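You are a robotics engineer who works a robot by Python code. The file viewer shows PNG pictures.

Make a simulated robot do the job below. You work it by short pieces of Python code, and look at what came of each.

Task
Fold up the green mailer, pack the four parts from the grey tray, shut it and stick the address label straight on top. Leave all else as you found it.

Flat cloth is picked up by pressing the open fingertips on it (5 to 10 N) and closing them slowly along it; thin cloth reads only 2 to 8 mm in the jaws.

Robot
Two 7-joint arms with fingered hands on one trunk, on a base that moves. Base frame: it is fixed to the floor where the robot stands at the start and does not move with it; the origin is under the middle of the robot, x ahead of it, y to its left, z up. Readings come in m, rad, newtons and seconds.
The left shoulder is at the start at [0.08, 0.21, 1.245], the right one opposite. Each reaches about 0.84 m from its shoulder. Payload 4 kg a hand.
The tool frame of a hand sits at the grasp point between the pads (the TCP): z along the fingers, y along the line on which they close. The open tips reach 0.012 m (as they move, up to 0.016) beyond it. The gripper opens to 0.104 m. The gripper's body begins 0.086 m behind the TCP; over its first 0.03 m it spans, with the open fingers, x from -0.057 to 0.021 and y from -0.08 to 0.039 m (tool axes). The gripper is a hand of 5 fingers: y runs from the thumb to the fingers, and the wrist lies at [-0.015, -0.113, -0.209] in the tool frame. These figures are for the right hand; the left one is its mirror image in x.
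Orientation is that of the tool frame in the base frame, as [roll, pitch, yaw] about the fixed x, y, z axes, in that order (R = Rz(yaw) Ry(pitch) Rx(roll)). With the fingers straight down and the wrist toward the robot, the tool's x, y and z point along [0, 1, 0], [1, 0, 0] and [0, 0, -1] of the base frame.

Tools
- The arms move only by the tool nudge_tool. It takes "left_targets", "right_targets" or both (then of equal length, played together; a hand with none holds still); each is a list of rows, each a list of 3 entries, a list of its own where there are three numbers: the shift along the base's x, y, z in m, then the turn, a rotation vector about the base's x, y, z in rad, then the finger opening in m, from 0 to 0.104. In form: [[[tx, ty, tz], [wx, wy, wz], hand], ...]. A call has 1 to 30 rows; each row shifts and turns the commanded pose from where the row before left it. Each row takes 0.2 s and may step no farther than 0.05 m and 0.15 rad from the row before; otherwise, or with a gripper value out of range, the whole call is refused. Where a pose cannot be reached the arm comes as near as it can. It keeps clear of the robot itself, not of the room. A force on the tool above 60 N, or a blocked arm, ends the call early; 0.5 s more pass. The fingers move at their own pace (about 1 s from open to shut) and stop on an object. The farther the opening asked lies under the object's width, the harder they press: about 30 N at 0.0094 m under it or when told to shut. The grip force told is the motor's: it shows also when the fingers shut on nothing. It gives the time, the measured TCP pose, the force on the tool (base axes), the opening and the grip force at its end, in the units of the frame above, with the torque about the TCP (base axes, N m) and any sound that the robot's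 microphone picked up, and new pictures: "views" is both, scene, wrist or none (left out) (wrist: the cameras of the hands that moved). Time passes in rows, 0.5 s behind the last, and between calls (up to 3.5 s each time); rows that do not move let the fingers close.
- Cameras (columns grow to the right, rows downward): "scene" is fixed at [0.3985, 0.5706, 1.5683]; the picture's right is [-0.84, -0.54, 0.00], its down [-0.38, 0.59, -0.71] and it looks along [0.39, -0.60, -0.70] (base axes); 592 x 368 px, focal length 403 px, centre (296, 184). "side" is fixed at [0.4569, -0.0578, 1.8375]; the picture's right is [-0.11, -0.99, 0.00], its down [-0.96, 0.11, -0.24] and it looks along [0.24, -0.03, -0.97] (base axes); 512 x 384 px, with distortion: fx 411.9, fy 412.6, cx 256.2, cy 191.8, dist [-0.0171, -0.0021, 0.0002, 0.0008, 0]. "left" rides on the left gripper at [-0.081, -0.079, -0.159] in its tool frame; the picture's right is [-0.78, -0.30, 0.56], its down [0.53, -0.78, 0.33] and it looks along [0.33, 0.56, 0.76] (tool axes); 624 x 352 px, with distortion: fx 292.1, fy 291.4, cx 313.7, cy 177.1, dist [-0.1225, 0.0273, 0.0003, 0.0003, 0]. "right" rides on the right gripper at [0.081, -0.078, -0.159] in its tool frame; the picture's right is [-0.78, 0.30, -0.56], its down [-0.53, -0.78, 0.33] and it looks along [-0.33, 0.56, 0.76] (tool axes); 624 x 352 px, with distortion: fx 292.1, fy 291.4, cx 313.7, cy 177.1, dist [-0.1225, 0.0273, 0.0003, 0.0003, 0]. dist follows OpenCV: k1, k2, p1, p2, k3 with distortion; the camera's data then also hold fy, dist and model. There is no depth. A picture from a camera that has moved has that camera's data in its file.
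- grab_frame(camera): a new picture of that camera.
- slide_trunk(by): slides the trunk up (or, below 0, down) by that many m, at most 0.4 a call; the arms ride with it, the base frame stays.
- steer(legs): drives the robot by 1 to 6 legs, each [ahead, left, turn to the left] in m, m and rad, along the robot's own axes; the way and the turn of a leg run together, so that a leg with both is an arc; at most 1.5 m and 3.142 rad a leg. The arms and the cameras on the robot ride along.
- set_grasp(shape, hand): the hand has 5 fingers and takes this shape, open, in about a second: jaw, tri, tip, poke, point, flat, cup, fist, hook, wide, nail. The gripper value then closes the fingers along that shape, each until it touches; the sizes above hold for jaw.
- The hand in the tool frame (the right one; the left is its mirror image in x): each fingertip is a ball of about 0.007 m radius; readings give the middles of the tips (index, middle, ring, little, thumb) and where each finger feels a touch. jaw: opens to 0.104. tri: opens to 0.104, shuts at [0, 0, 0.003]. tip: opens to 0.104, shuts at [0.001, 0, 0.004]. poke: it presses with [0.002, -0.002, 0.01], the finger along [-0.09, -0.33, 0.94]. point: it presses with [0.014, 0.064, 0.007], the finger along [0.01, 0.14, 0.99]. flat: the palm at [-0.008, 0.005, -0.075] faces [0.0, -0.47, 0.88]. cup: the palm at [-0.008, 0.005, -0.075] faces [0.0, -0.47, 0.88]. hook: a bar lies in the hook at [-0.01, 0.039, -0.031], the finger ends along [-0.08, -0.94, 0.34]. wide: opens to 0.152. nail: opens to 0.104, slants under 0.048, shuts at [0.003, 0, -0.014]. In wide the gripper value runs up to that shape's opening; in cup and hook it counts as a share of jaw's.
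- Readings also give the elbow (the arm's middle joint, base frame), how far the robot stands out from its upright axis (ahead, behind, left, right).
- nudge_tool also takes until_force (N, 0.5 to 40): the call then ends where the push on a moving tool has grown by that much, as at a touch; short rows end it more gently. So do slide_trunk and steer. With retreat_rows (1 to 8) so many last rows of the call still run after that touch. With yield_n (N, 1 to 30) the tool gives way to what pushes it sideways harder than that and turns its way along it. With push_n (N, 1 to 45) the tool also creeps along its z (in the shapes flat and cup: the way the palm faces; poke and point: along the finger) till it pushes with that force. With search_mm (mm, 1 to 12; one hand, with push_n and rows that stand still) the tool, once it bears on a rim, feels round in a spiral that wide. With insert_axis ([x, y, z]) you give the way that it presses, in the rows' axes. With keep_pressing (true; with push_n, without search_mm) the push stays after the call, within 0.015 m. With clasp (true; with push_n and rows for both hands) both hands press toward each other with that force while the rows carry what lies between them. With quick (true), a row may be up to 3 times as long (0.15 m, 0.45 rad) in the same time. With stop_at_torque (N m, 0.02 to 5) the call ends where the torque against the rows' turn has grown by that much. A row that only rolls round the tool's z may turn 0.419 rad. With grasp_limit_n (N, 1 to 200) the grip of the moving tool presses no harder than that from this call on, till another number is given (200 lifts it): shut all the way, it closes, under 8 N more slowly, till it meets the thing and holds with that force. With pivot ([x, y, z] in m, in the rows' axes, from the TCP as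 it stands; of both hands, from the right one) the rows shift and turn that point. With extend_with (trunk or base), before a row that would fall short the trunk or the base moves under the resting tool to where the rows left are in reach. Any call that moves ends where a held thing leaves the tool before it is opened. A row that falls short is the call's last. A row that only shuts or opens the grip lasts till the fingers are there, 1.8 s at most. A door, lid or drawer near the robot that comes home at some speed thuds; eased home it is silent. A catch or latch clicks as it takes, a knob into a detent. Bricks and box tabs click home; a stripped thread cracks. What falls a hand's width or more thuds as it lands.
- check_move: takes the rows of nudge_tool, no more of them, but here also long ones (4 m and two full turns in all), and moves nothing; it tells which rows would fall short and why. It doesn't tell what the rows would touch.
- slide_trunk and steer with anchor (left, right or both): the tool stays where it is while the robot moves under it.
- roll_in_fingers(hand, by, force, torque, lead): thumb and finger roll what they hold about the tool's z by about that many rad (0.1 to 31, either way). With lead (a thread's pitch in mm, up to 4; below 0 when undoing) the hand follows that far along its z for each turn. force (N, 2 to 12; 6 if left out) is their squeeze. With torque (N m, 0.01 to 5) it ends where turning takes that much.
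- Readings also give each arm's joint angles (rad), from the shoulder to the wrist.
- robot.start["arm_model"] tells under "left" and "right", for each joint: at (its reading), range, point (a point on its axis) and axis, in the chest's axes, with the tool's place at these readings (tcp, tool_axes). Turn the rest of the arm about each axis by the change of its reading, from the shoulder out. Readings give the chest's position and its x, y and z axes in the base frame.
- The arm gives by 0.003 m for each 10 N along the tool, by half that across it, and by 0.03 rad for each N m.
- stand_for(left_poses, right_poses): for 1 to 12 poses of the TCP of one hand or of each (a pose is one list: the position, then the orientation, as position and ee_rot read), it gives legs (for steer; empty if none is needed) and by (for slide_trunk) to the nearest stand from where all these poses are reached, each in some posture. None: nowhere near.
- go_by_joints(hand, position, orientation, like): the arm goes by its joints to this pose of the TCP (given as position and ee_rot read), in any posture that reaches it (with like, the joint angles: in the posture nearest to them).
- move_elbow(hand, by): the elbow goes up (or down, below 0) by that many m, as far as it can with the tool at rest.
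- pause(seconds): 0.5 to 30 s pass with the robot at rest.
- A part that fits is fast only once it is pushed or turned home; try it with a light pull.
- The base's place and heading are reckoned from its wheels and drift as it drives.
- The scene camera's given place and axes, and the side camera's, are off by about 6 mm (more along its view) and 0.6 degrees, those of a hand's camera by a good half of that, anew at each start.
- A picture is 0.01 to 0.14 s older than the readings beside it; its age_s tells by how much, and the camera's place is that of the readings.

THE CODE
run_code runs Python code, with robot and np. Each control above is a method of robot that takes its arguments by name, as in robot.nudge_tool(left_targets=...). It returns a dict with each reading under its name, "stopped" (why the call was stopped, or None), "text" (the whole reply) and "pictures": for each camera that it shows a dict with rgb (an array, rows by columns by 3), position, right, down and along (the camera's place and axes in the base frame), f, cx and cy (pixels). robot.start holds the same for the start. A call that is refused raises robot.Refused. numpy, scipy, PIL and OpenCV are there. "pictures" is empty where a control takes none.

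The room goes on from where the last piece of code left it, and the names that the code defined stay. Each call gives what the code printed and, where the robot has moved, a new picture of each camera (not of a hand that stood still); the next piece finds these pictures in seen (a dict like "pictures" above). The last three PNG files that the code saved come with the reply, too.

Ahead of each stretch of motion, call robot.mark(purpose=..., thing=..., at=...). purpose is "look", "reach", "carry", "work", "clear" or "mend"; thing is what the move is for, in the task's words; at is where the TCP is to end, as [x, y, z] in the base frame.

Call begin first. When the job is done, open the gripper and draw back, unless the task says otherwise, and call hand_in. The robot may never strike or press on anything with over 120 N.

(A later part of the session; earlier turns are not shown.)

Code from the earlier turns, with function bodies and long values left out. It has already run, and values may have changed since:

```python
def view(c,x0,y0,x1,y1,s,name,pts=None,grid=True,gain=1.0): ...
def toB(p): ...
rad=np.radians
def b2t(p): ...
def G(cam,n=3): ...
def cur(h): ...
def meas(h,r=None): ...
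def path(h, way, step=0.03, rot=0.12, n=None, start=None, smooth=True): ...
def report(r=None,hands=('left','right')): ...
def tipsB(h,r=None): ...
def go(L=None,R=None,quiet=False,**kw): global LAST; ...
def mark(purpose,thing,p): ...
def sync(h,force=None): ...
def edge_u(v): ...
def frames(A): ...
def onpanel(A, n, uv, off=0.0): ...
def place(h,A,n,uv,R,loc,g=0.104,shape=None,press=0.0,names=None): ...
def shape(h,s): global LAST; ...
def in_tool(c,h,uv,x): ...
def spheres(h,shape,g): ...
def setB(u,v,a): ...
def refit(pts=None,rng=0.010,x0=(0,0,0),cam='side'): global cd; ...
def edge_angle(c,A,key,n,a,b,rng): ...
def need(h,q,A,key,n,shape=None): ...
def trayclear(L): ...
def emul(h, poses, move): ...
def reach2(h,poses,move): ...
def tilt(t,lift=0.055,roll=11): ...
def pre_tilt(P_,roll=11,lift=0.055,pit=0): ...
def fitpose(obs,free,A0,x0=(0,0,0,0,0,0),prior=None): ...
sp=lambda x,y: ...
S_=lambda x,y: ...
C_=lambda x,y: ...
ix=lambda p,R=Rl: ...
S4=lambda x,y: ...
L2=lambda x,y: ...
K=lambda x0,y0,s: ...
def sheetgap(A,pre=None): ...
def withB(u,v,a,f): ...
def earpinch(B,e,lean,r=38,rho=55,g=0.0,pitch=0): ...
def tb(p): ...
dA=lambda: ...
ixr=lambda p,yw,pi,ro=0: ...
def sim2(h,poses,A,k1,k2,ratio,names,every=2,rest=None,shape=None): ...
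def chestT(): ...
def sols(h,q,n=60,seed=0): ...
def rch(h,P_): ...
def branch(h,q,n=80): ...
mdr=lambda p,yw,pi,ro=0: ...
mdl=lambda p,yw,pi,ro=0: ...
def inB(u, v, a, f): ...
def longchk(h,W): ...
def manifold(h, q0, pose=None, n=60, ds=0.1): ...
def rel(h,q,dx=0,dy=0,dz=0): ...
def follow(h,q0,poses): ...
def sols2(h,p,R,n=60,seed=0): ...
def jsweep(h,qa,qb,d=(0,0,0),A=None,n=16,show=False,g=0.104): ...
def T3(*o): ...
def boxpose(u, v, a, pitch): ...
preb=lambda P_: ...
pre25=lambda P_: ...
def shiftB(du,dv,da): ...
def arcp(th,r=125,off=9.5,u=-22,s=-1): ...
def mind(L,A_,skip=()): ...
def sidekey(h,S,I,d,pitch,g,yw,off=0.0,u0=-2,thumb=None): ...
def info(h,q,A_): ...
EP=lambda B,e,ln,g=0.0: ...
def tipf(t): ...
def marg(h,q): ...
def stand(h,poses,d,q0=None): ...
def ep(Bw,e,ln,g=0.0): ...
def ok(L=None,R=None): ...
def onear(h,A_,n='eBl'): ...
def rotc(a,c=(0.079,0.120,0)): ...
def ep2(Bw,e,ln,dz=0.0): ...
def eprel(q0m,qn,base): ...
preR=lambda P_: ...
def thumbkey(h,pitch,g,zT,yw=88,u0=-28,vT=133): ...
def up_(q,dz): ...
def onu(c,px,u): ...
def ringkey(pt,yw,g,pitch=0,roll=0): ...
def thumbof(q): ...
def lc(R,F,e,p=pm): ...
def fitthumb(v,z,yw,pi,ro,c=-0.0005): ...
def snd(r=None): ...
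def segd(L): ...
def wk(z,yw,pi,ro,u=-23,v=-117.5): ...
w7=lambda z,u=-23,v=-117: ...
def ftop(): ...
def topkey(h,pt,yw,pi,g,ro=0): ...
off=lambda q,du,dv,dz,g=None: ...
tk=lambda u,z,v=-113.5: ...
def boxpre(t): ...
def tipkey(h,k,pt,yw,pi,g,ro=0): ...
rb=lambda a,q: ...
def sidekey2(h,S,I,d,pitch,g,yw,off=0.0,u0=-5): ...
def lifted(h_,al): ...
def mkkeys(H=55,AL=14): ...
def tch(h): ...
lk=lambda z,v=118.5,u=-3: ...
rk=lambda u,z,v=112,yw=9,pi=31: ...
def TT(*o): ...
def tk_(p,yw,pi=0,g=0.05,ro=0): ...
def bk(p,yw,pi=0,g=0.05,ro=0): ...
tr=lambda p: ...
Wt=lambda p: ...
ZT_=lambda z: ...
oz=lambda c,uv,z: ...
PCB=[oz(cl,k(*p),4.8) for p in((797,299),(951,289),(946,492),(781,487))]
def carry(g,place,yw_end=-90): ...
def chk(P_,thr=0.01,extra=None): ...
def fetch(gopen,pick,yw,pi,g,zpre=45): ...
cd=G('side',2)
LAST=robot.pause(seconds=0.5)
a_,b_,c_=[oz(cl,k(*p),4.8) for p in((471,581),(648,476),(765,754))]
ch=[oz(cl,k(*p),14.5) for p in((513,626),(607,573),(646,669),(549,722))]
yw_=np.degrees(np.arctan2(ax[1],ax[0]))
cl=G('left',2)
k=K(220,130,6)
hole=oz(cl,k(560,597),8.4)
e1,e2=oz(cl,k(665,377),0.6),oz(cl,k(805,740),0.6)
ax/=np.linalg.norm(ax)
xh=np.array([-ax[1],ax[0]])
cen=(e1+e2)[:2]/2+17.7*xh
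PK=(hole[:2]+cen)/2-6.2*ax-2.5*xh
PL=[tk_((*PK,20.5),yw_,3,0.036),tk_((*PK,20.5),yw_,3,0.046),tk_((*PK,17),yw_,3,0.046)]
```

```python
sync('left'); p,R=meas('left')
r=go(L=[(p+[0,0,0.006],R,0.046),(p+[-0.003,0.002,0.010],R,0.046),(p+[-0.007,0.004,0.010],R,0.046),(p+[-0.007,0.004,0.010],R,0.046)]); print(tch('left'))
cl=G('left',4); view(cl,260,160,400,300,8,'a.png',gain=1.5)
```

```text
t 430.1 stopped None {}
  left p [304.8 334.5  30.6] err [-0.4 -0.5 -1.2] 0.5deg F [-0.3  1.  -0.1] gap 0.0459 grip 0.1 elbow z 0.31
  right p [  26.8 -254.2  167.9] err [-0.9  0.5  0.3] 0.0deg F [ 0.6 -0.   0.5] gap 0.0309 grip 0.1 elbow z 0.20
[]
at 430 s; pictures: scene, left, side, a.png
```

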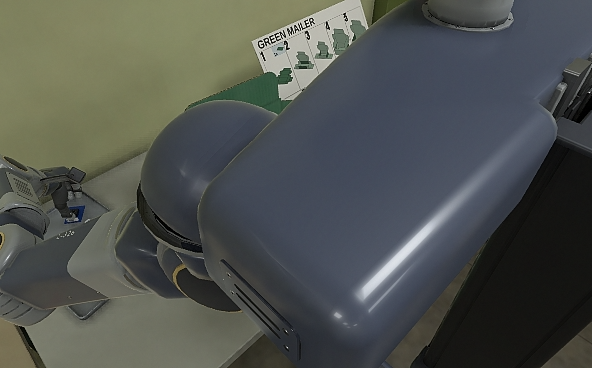

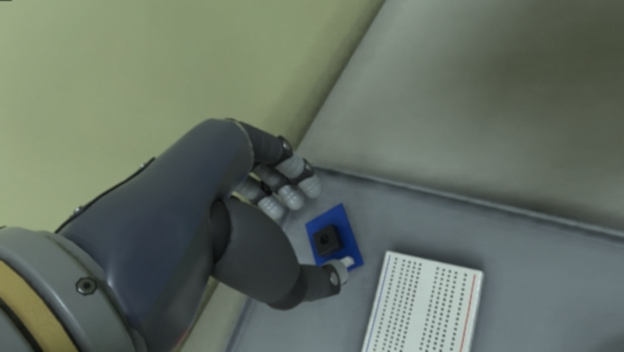

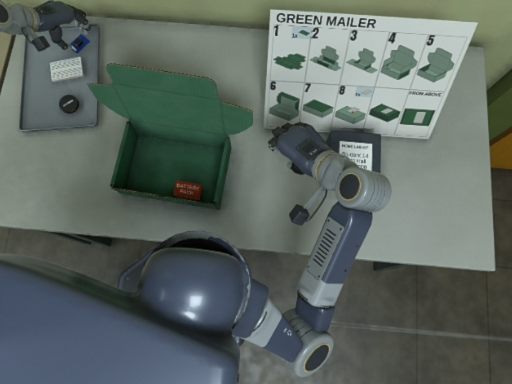

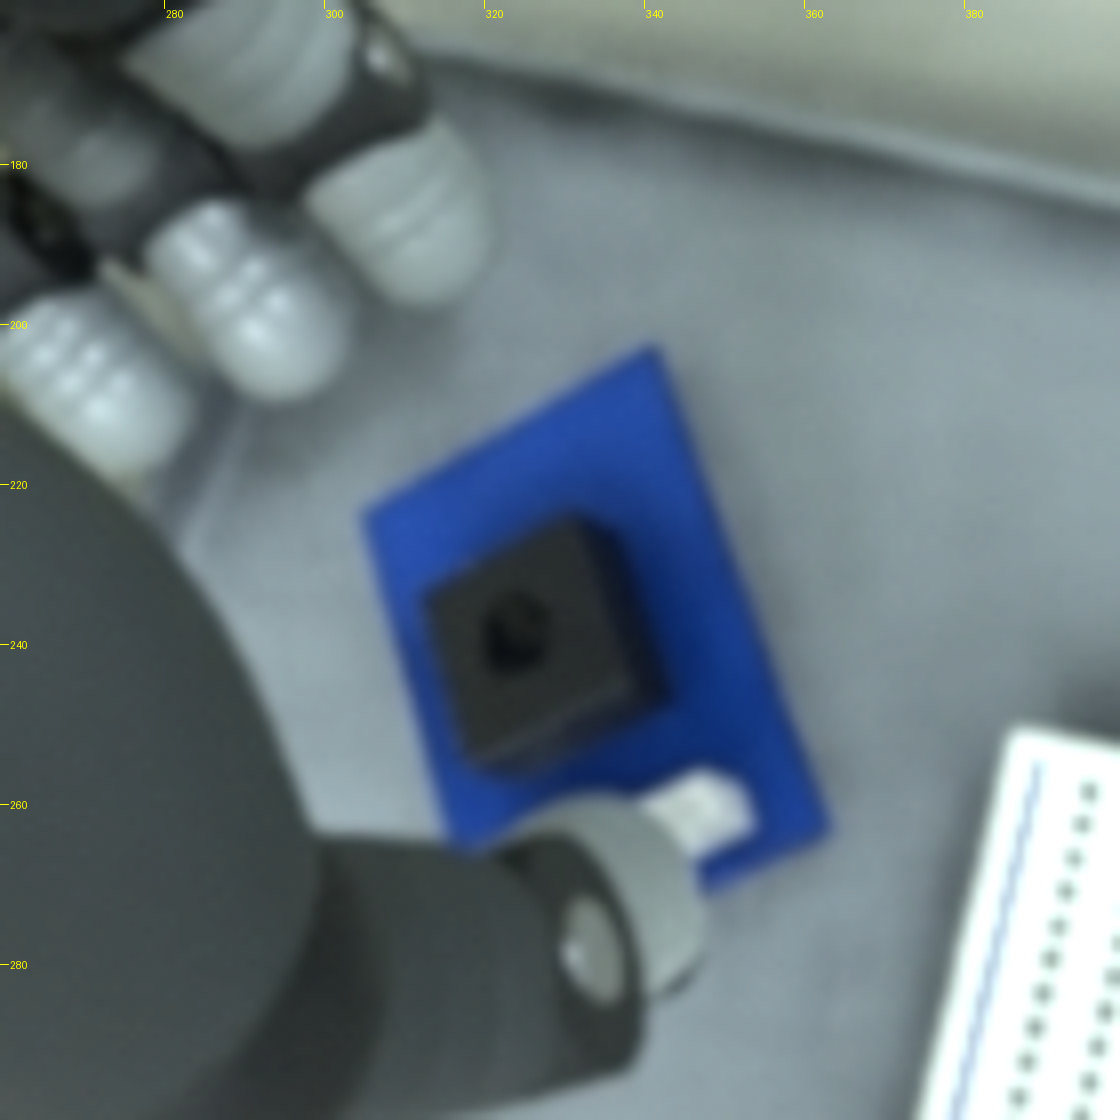

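```python
k=K(260,160,8)
a_,b_,c_=[oz(cl,k(*p),0.8) for p in((361,515),(659,343),(835,833))]; print(a_,b_,c_,np.linalg.norm(a_-b_),np.linalg.norm(b_-c_))
bot=oz(cl,k(672,705),0.8); print('chip foot',bot,[oz(cl,k(628,678),z) for z in(6,8,10,12)])
print('conn foot',oz(cl,k(757,828),0.8),[oz(cl,k(722,800),z) for z in(6,8,10)])
ch=[oz(cl,k(*p),8.4) for p in((421,599),(577,510),(628,678),(470,764))]; print(ch,np.mean(ch,0),(a_+c_)/2)
ax=(b_-c_)[:2]; ax/=np.linalg.norm(ax); yw_=np.degrees(np.arctan2(ax[1],ax[0])); xh=np.array([-ax[1],ax[0]])
PK=np.mean(ch,0)[:2]-6.5*ax-2.5*xh; print(PK,yw_,toB(b2t(meas('left')[0]))*1000)
sync('left')
r=go(L=[tk_((*PK,z),yw_,3,0.046) for z in (26,20)]); r=go(L=[tk_((*PK,z),yw_,3,0.046) for z in (16,13,11,9)],until_force=2.5); print(tch('left'))
```

```text
[399.9 320.3   0.8] [378.5 290.3   0.8] [337.4 319.    0.8] 36.85050881602585 50.12883401795818
chip foot [357.3 318.    0.8] [array([359.4, 317.6,   6. ]), array([358.2, 317.3,   8. ]), array([356.9, 317. ,  10. ]), array([355.6, 316.8,  12. ])]
conn foot [343.9 322.5   0.8] [array([345.3, 321.5,   6. ]), array([344.2, 321.2,   8. ]), array([343.1, 320.9,  10. ])]
[array([382. , 322.4,   8.4]), array([371.6, 307.4,   8.4]), array([357.9, 317.3,   8.4]), array([367.7, 331.8,   8.4])] [369.8   319.725   8.4  ] [368.65 319.65   0.8 ]
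[363.0394 321.3967] -34.92647512883591 [365.3361 314.8028  29.5605]
t 430.9 stopped None {}
  left p [303.9 340.   20.8] err [ 1.8 -0.9 -0.2] 0.3deg F [-0.3  0.4  0.6] gap 0.0459 grip 0.0 elbow z 0.30
  right p [  27.  -254.3  167.8] err [-0.6  0.4  0.2] 0.0deg F [ 0.1 -0.5  0. ] gap 0.0309 grip 0.0 elbow z 0.20
t 432.3 stopped stopped in row 4 (left hand): the force on the tool changed by as much as was asked; the commanded pose now lies on the row's line, as far along as the tool got {'left_touch': [None, None, None, None, [-0.0041, -0.0343, 0.0121]]}
  left p [300.9 339.3  16.4] err [0. 0. 0.] 0.0deg F [ 0.9 -0.2  0.6] gap 0.0464 grip 0.1 elbow z 0.30
  right p [  27.1 -254.2  167.7] err [-0.6  0.5  0.1] 0.0deg F [ 0.7 -0.2  1. ] gap 0.0309 grip 0.0 elbow z 0.20
[None, None, None, None, array([269.9, 352.8,   2.5])]
at 432 s; pictures: scene, left, side
```

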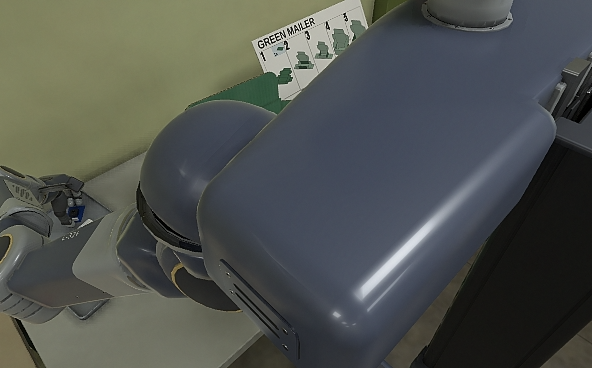

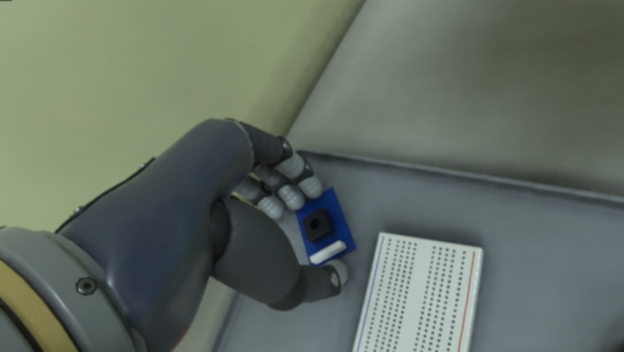

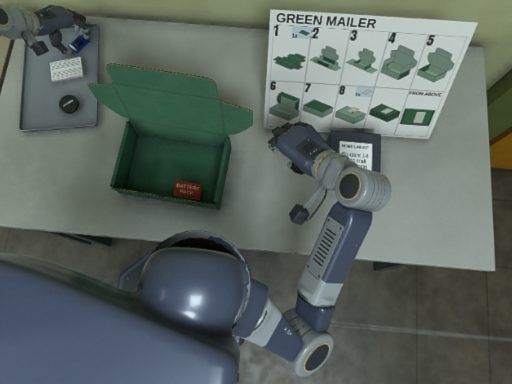

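```python
print(LAST['left_fingertips']); print(np.round(tipsB('left')*1000,1)); cl=G('left',3); view(cl,260,160,400,300,8,'a.png',gain=1.5)
```

```text
[[-0.0058, 0.0297, 0.0045], [0.0107, 0.03, 0.0038], [0.0265, 0.0313, -0.0005], [0.0417, 0.0329, -0.0119], [0.0003, -0.0315, 0.0032]]
[[323.8 319.2  13.4]
 [332.4 333.3  14.1]
 [341.3 346.4  18.4]
 [349.9 359.   29.9]
 [274.1 355.4  11.6]]
at 432 s; pictures: a.png
```

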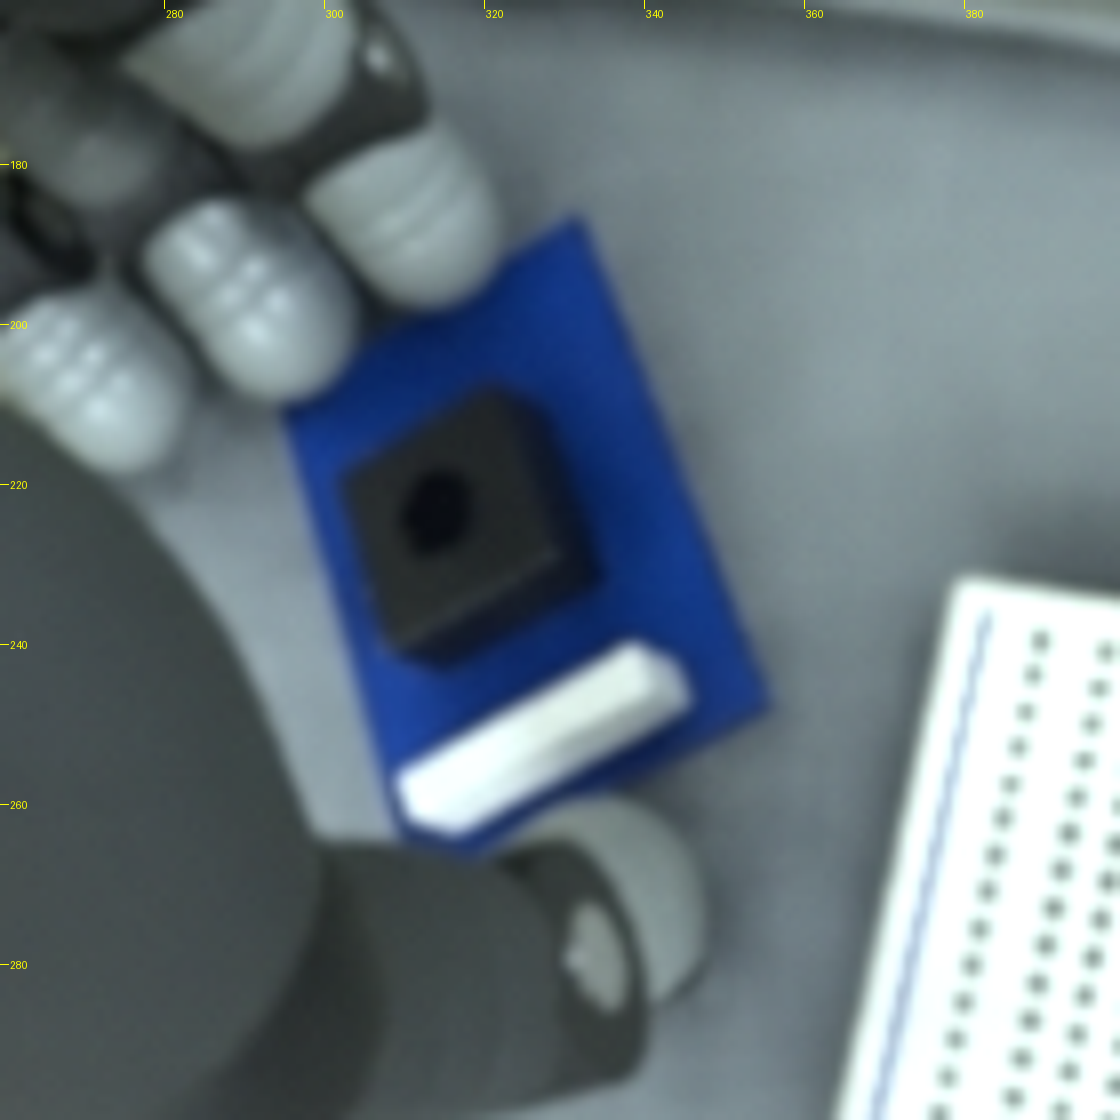

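```python
sync('left'); p,R=meas('left'); pt=toB(b2t(p)).ravel()*1000; print(pt)
q1=tk_((pt[0]+1.5*ax[0],pt[1]+1.5*ax[1],13.4),yw_,0.3,0.040)
qs=[q1,(q1[0],q1[1],0.034)]+[(q1[0]-[0,0,0.0005],q1[1],0.020)]*4
r=go(L=qs,grasp_limit_n=7); print(tch('left'),snd()); print(np.round(tipsB('left')*1000,1))
cl=G('left',2); view(cl,260,160,400,300,8,'a.png',gain=1.5)
```

```text
[361.8252 319.8943  15.3605]
t 433.9 stopped None {'left_mean force': [-0.59, 0.38, 4.61], 'left_touch': [[-0.0094, 0.0283, 0.0116], [0.0065, 0.0241, 0.0113], None, None, [-0.0002, -0.0193, 0.0035]], 'right_mean force': [0.41, -0.04, 0.38]}
  left p [304.5 340.3  13.5] err [ 2.3  1.8 -0.4] 0.8deg F [0.2 0.5 4.3] gap 0.0379 grip 6.7 elbow z 0.31
  right p [  26.6 -254.5  167.8] err [-1.1  0.2  0.2] 0.0deg F [ 0.2  0.3 -0.2] gap 0.0309 grip 0.1 elbow z 0.20
[array([324.4, 317.9,   2.3]), array([328.8, 333.7,   2.6]), None, None, array([287.8, 349.9,   9.6])] []
[[324.5 321.    9.9]
 [331.8 337.2  11.3]
 [336.7 352.5  13.6]
 [345.6 365.8  25.6]
 [283.4 352.7  10.2]]
at 434 s; pictures: scene, left, side, a.png
```

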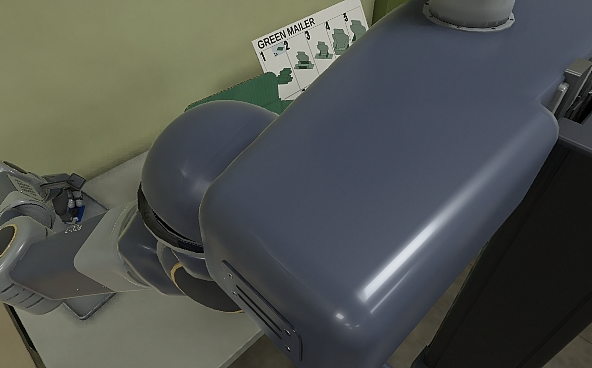

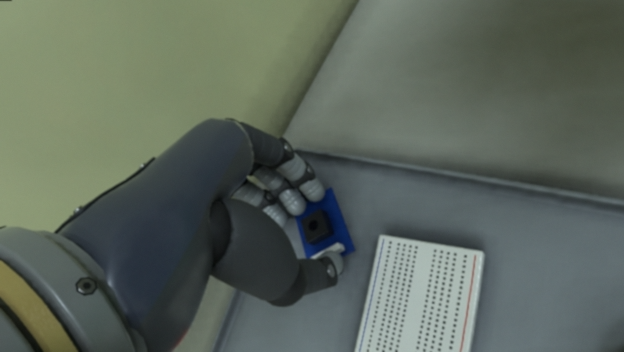

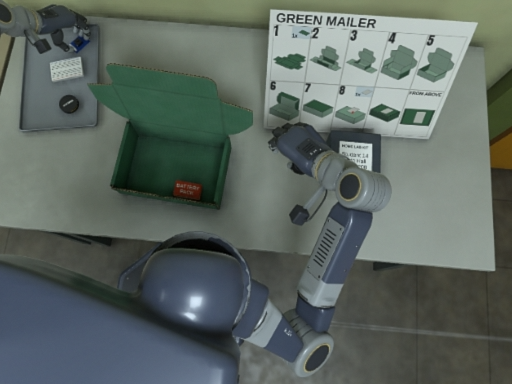

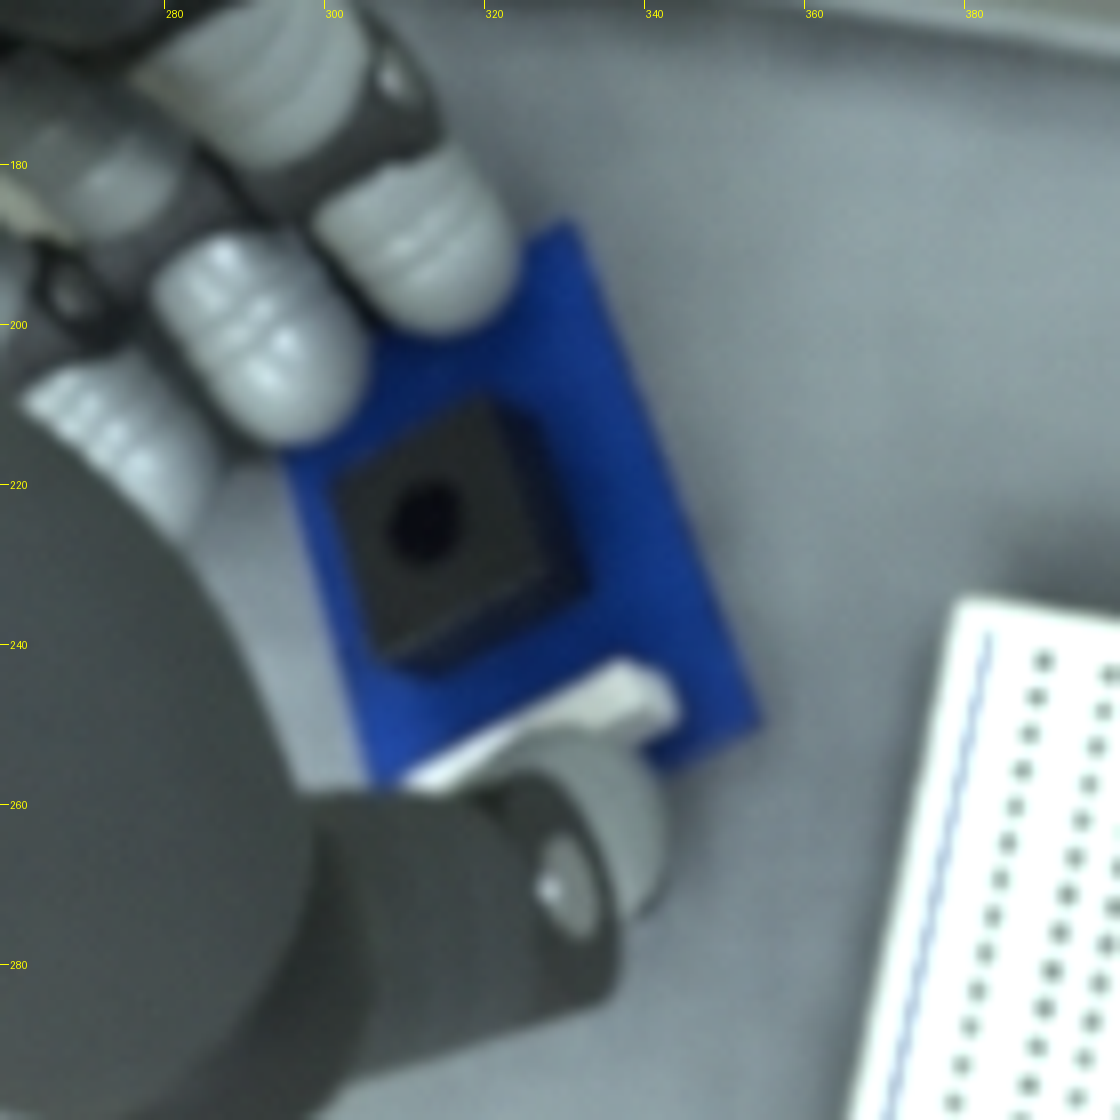

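```python
p,R=cur('left')
q=(p+[0,0,0.0019],R,0.018)
r=go(L=[q]*6,grasp_limit_n=8); print(tch('left'),snd()); print(np.round(tipsB('left')*1000,1))
cl=G('left',2); view(cl,260,160,400,300,8,'a.png',gain=1.5)
```

```text
t 435.2 stopped None {'left_mean force': [0.3, -0.18, 2.26], 'left_touch': [[-0.0089, 0.0287, 0.0123], [0.0066, 0.0232, 0.0109], None, None, [0.0003, -0.0176, 0.0026]], 'right_mean force': [-0.04, -0.16, -0.03]}
  left p [303.9 340.5  13.8] err [ 1.7  1.9 -2. ] 0.6deg F [1.3 0.1 3.1] gap 0.0367 grip 8.5 elbow z 0.30
  right p [  26.8 -254.5  167.8] err [-0.9  0.2  0.2] 0.0deg F [0.1 0.7 0.1] gap 0.0309 grip 0.1 elbow z 0.20
[array([324.4, 318.3,   1.8]), array([327.5, 334.5,   3.2]), None, None, array([288.9, 349.6,  10.9])] []
[[325.6 320.7  10.7]
 [331.2 337.4  11.5]
 [335.6 353.5  14.2]
 [345.  366.   25.8]
 [284.3 352.6  11.1]]
at 435 s; pictures: scene, side, a.png
```

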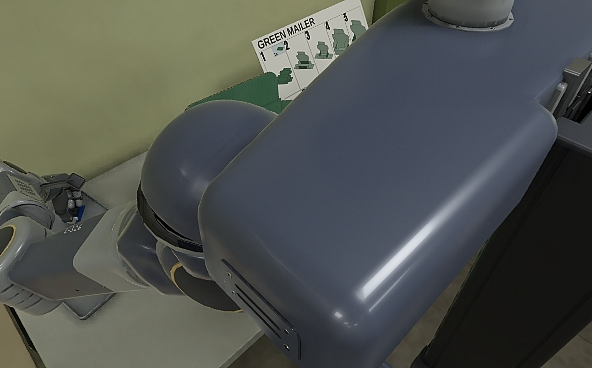

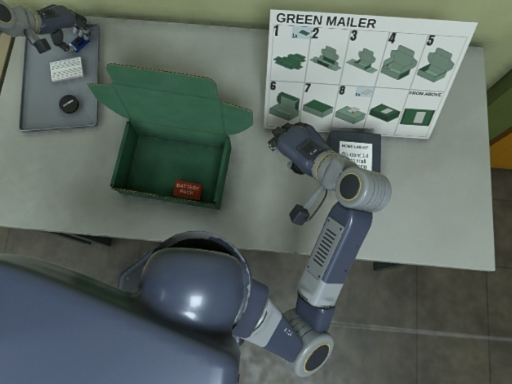

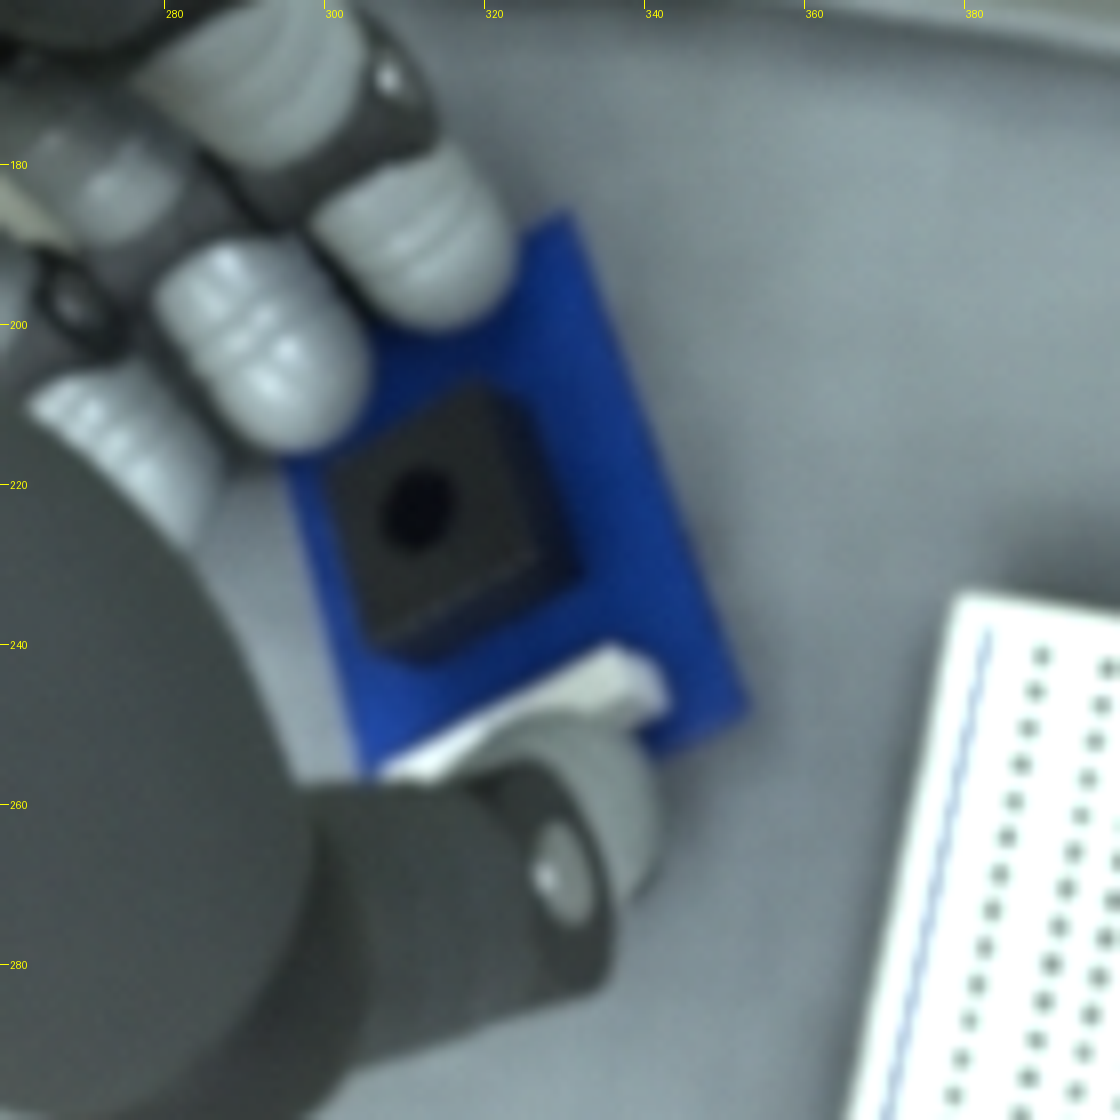

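```python
p,R=cur('left')
mark('carry','blue circuit board',np.array([-48,45,13])/1000)
r=go(L=[(p+[0,0,z/1000],R,0.018) for z in (2,5,10,16,22)]); print(tch('left'),snd())
cl=G('left',2); view(cl,240,150,400,310,7,'a.png',gain=1.5)
```

```text
t 436.7 stopped None {'left_touch': [[-0.0085, 0.0293, 0.012], None, None, None, [0.0005, -0.0166, 0.0024]]}
  left p [302.8 339.3  34.8] err [ 0.6  0.8 -3. ] 0.4deg F [-0.1 -0.2  0.1] gap 0.0349 grip 8.5 elbow z 0.31
  right p [  27.  -254.4  167.8] err [-0.7  0.3  0.2] 0.0deg F [ 0.4  0.2 -0.3] gap 0.0309 grip 0.1 elbow z 0.20
[array([323.9, 317.1,  23.1]), None, None, None, array([288.8, 348.2,  32.2])] []
at 437 s; pictures: scene, left, side, a.png
```

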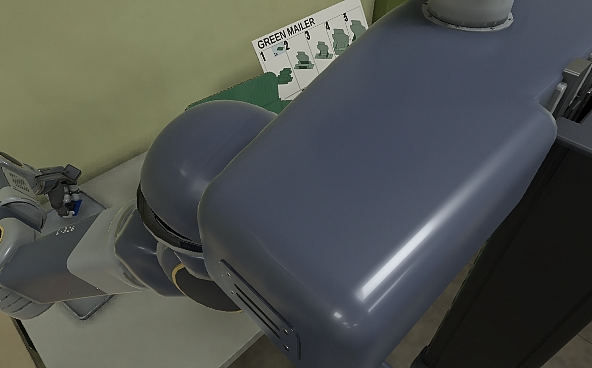

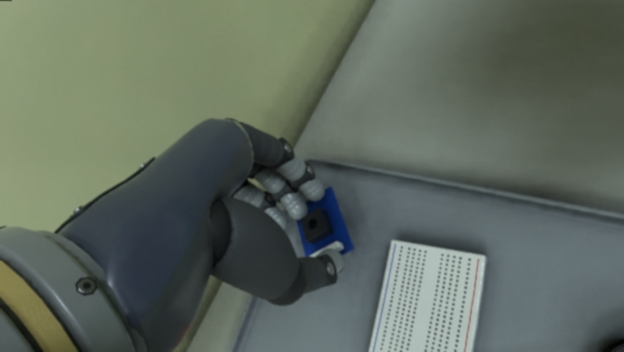

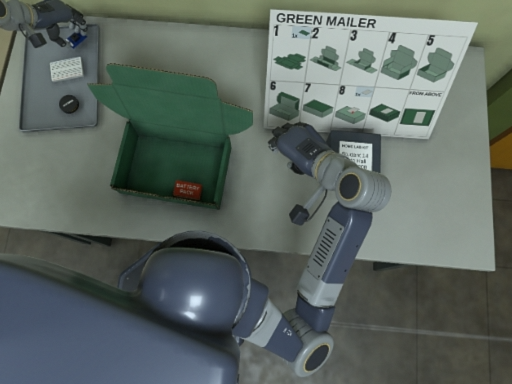

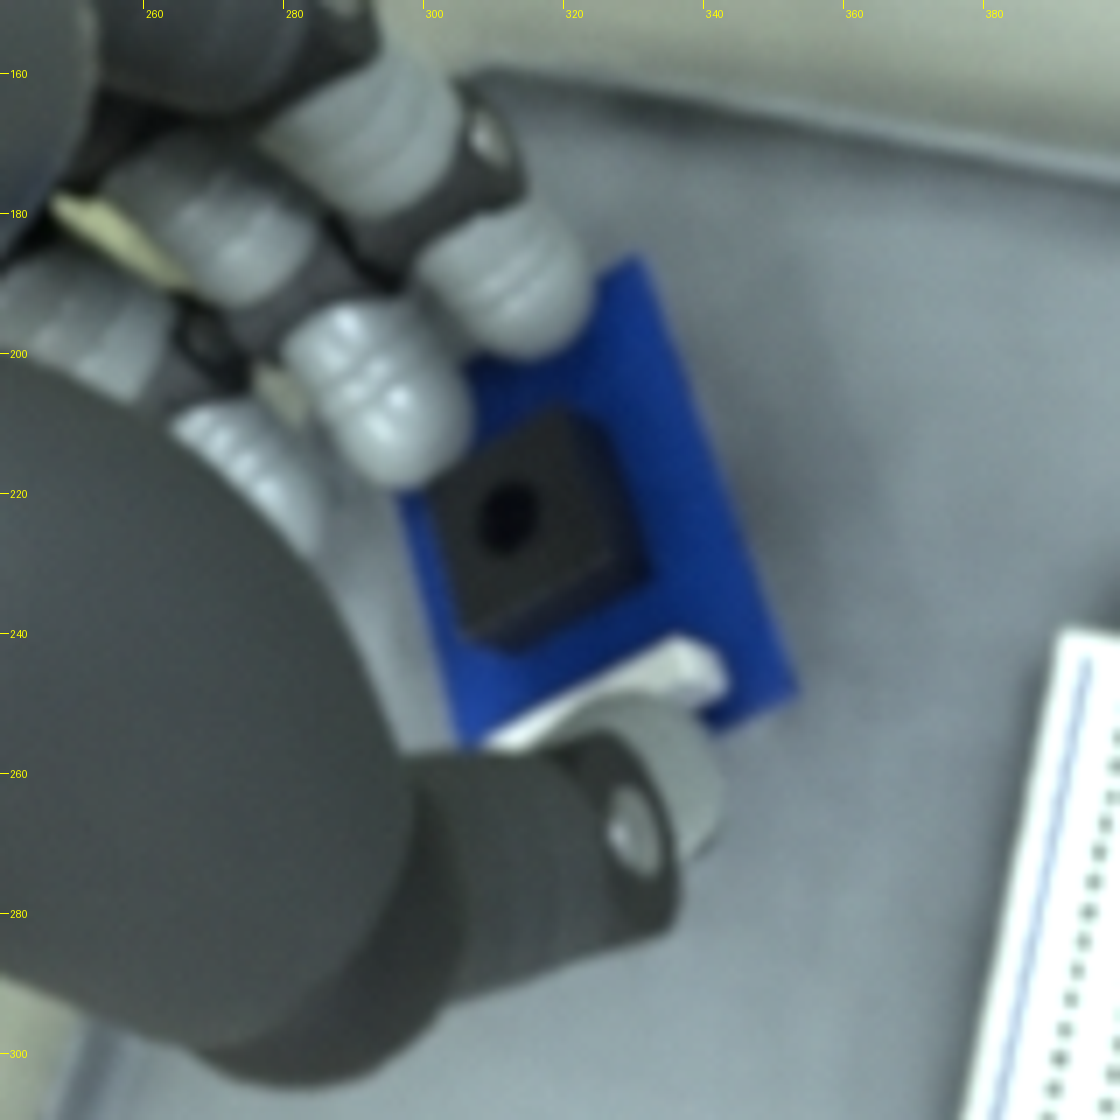

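```python
sync('left')
def carry2(g,place,yw_end=-90,zc=112):
    p,R=cur('left'); y0=np.degrees(np.arctan2(R[1,1],R[0,1]))
    way=[(p+[-0.01,0,0.02],R,g),bk((max(min(p[0]*1000-70,130),55),min(p[1]*1000,345)-10,92),y0+(yw_end-y0)*0.25,0,g),bk((-8,235,zc),y0+(yw_end-y0)*0.65,0,g),bk(((place[0]-18)/2,135,zc),y0+(yw_end-y0)*0.92,0,g),bk((place[0],place[1]+6,zc-12),yw_end,0,g),bk((place[0],place[1],60),yw_end,0,g),bk((place[0],place[1],place[2]+8),yw_end,0,g)]
    return path('left',way,step=0.032,rot=0.11)
PL=carry2(0.018,(-48,46,13)); chk(PL); ok(L=PL)
r=go(L=PL)
if not r['stopped']:
    r=go(L=[bk((-48,46,z),-90,0,0.018) for z in (17,14,12,10)],until_force=2)
print(tch('left'),snd())
cl=G('left',2); view(cl,200,110,440,330,4.5,'a.png',gain=1.8)
```

```text
20 ['every row is in reach'] palm-index 247
t 441.1 stopped None {'left_touch': [[-0.01, 0.0294, 0.0123], None, None, None, [0.0001, -0.0177, 0.0033]]}
  left p [-46.6  44.6  21. ] err [ 1.4 -1.4 -0. ] 0.3deg F [-0.  -0.3  0.2] gap 0.0335 grip 7.6 elbow z 0.26
  right p [  26.5 -256.2  167. ] err [-1.2 -1.5 -0.6] 0.0deg F [-0.6  0.5  0. ] gap 0.0309 grip 0.0 elbow z 0.20
t 442.5 stopped stopped in row 4 (left hand): the force on the tool changed by as much as was asked; the commanded pose now lies on the row's line, as far along as the tool got {'left_touch': [[-0.0075, 0.0296, 0.0122], [0.0072, 0.02, 0.0112], None, None, [-0.0011, -0.0178, 0.0029]]}
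  left p [-46.   44.8  13. ] err [0. 0. 0.] 0.0deg F [ 0.  -0.4  1.2] gap 0.0339 grip 8.0 elbow z 0.26
  right p [  26.4 -256.1  166.9] err [-1.3 -1.4 -0.7] 0.0deg F [0.2 0.3 0.8] gap 0.0309 grip 0.1 elbow z 0.20
[array([-53.6,  15.3,   0.7]), array([-38.9,  24.8,   1.7]), None, None, array([-47.1,  62.6,  10.1])] []
at 442 s; pictures: scene, left, side, a.png
```

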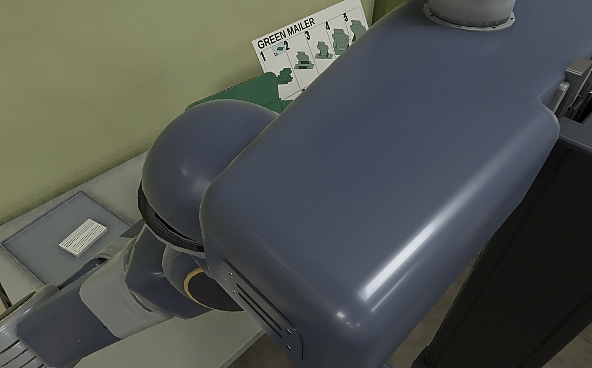

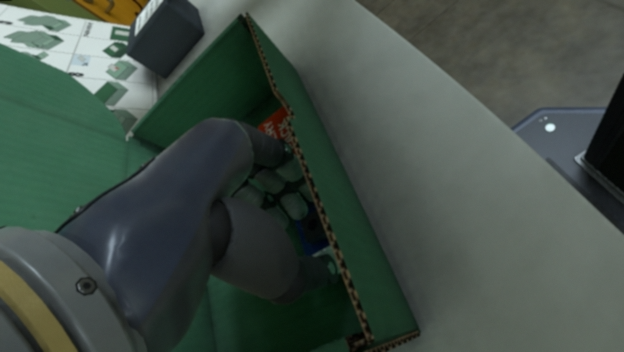

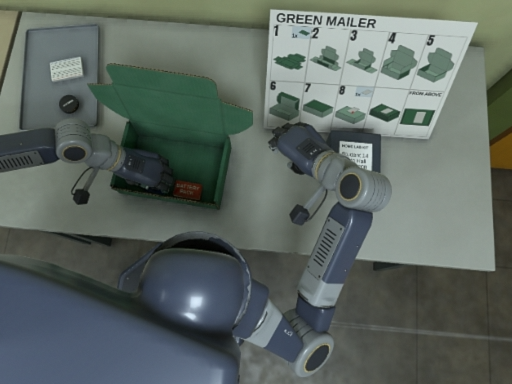

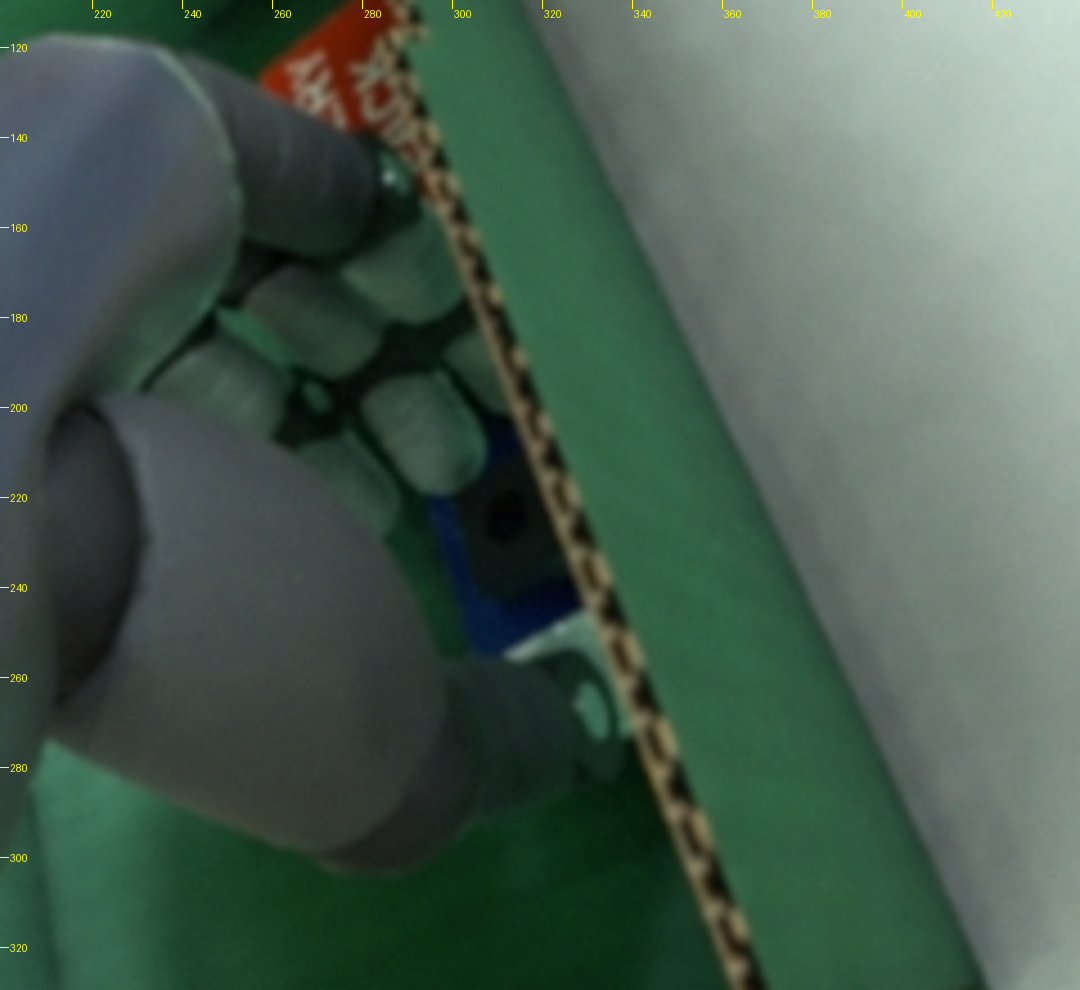

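```python
def fetch(gopen,pick,yw,pi,g,zpre=40):
    p,R=cur('left'); P_=[(p+[0,0,0.001],R,gopen),(p+[0,0,0.003],R,gopen)]
    qp=tk_((pick[0],pick[1],zpre),yw,pi,g); y1=np.degrees(np.arctan2(qp[1][1,1],qp[1][0,1])); y0=-90; gm=(gopen+g)/2
    way=[(p+[0,0.001,0.04],R,gopen),(np.array([p[0]-0.002,p[1]+0.008,0.098]),R,gopen),bk((-14,140,106),y0+(y1-y0)*0.1,0,gm),bk((-5,235,100),y0+(y1-y0)*0.45,0,gm),bk((min(qp[0][0]*1000-50,90),qp[0][1]*1000-15,78),y0+(y1-y0)*0.85,pi,g),(qp[0]+[-0.008,0,0.018],qp[1],g),qp]
    return P_+path('left',way,step=0.04,rot=0.13,start=P_[-1])
SP=np.array([188.5,307.]); ys=-45; xh=np.array([-np.sin(rad(ys)),np.cos(rad(ys))]); PK=SP-2.5*xh
PL=fetch(0.050,PK,ys,0,0.066); chk(PL,0.015); ok(L=PL)
mark('reach','wire spool',tb((*PK,13)))
r=go(L=PL+[PL[-1]]); print(snd()); sync('left')
cl=G('left',3); th=np.linspace(0,2*np.pi,17); view(cl,220,110,460,330,5,'a.png',gain=1.5,pts=Wt(np.c_[SP[0]+24*np.cos(th),SP[1]+24*np.sin(th),13.5+0*th]))
cd=G('side',2); view(cd,90,110,260,220,6,'b.png',gain=1.5)
```

```text
[-37.  81.  99.] {'Sl': 'thumb 14', 'Il': 'thumb 14'}
14 ['every row is in reach'] cam-index 495
t 446.0 stopped None {}
  left p [123.3 313.2  43.6] err [-4.2  2.   2.6] 0.1deg F [0.5 0.4 0.1] gap 0.0652 grip 0.0 elbow z 0.30
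  right p [  25.7 -255.8  167.1] err [-2.  -1.1 -0.5] 0.0deg F [0.7 0.2 0.6] gap 0.0309 grip 0.0 elbow z 0.19
[]
at 446 s; pictures: scene, left, side, a.png, b.png
```

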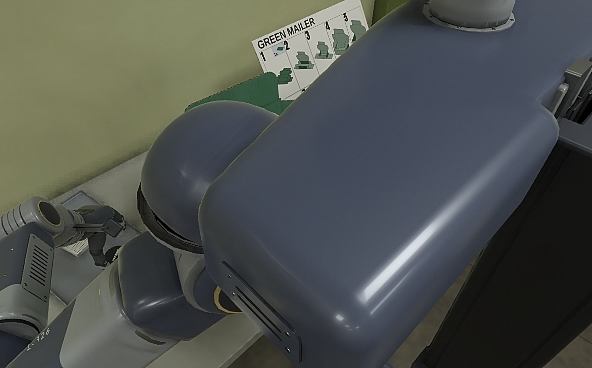

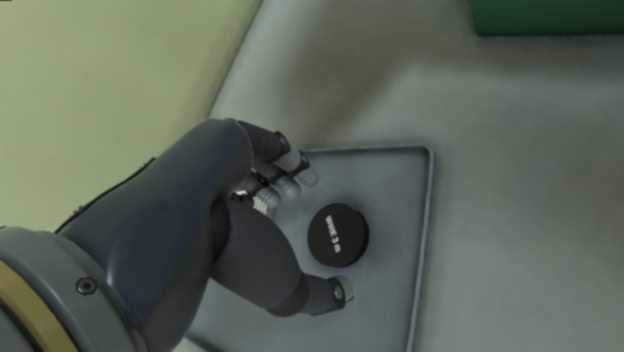

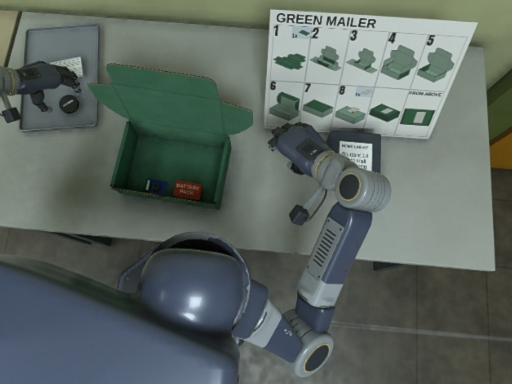

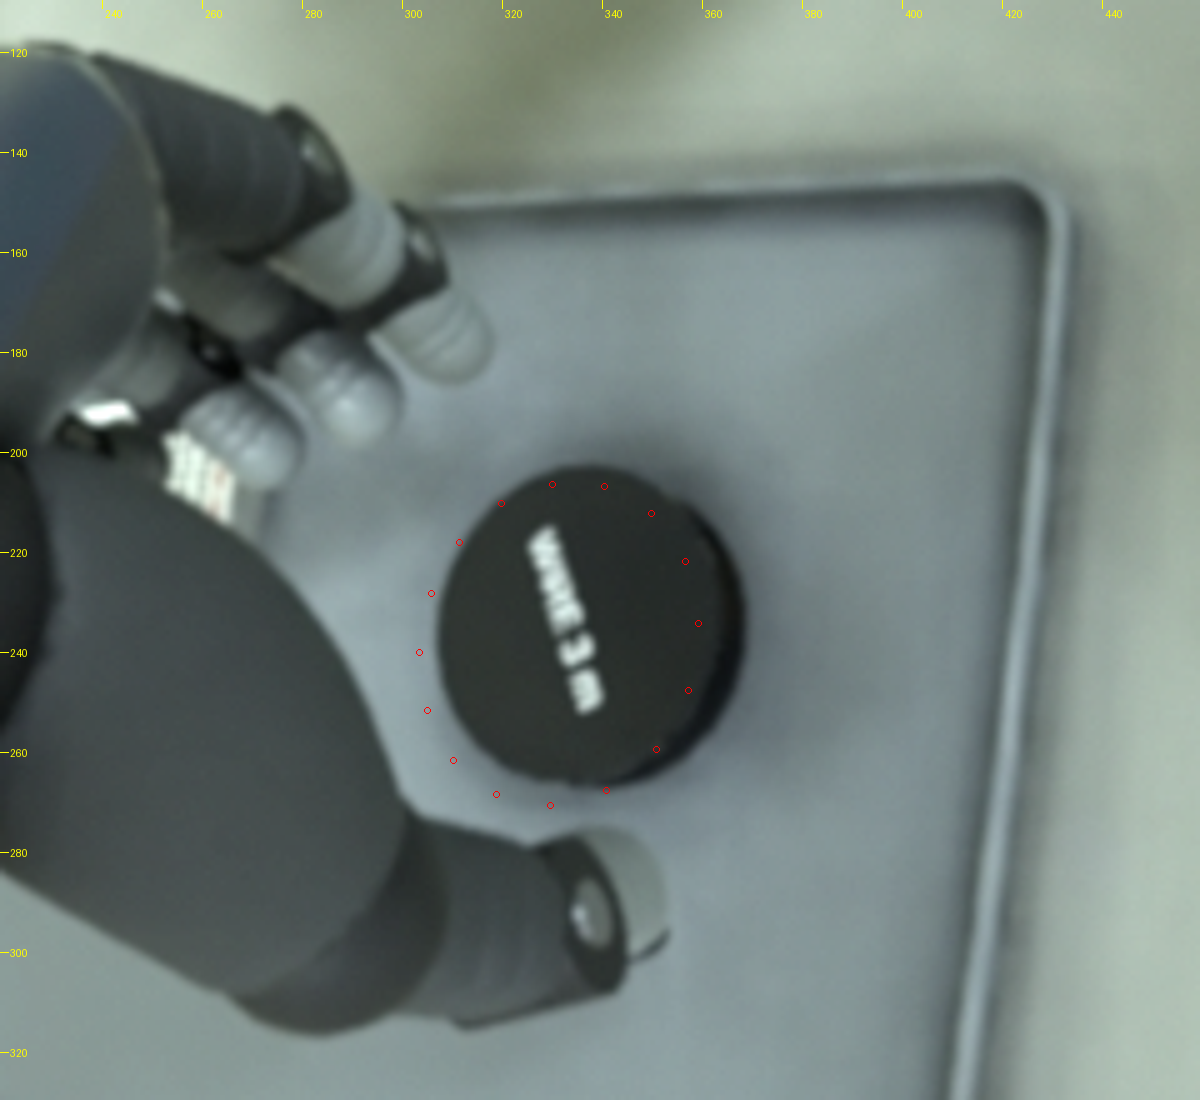

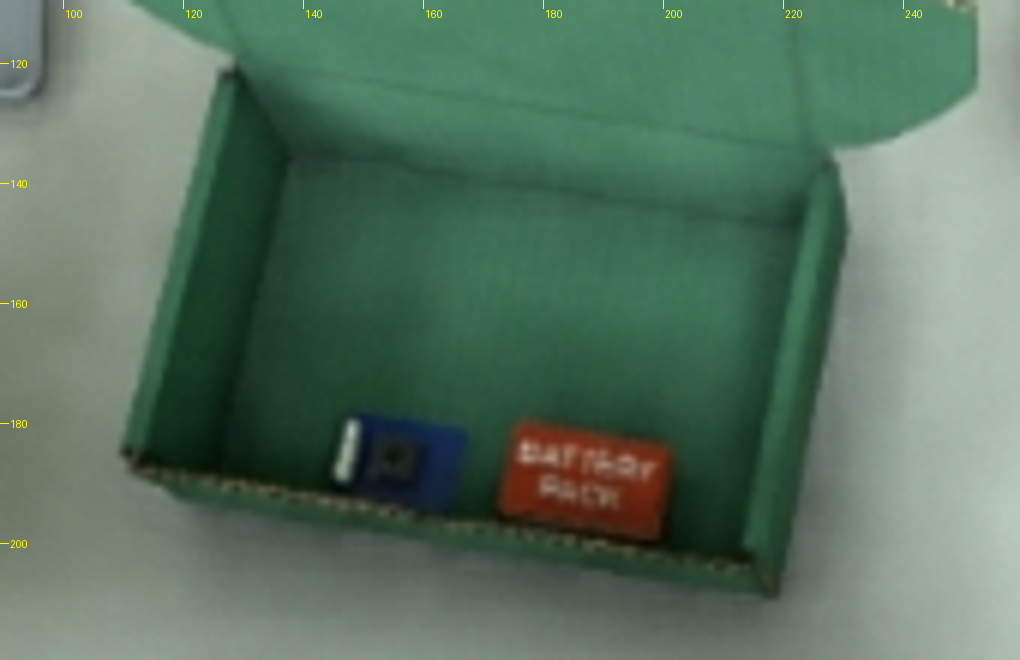

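```python
k=K(220,110,5)
E=np.array([oz(cl,k(*p),13) for p in((437,632),(584,464),(722,622),(568,780))]); SP=E.mean(0)[:2]; print(E,SP)
PK=SP-2.5*xh
PL=[tk_((*PK,z),ys,0,0.066) for z in (32,22,15.5,13.5)]; ok(L=PL)
r=go(L=PL+[tk_((*PK,13.5),ys,0,g) for g in(0.052,0.04,0.04,0.04,0.04)],grasp_limit_n=9); print(tch('left'),snd())
cl=G('left',2); view(cl,220,110,460,330,5,'a.png',gain=1.5)
```

```text
[[209.3 312.3  13. ]
 [193.7 280.4  13. ]
 [163.3 296.6  13. ]
 [178.3 324.9  13. ]] [186.15 303.55]
t 449.4 stopped None {'left_mean force': [0.28, 0.06, 1.44], 'left_touch': [[-0.0046, 0.0252, 0.0051], [0.0104, 0.0255, 0.0019], [0.0241, 0.0211, 0.0], None, [-0.0011, -0.0214, 0.0041]], 'right_mean force': [-0.08, 0.05, 0.19]}
  left p [128.1 305.7  13.5] err [ 2.6 -1.9 -1. ] 0.3deg F [-0.2  0.   1.9] gap 0.0398 grip 1.9 elbow z 0.28
  right p [  25.7 -256.1  167. ] err [-2.  -1.4 -0.6] 0.0deg F [-0.7  0.9 -0.4] gap 0.0309 grip 0.1 elbow z 0.19
[array([144.3, 285.9,   8.3]), array([154.2, 297.1,  11.5]), array([159.7, 310.4,  13.4]), None, array([111. , 318.7,   9.4])] []
at 449 s; pictures: scene, left, side, a.png
```

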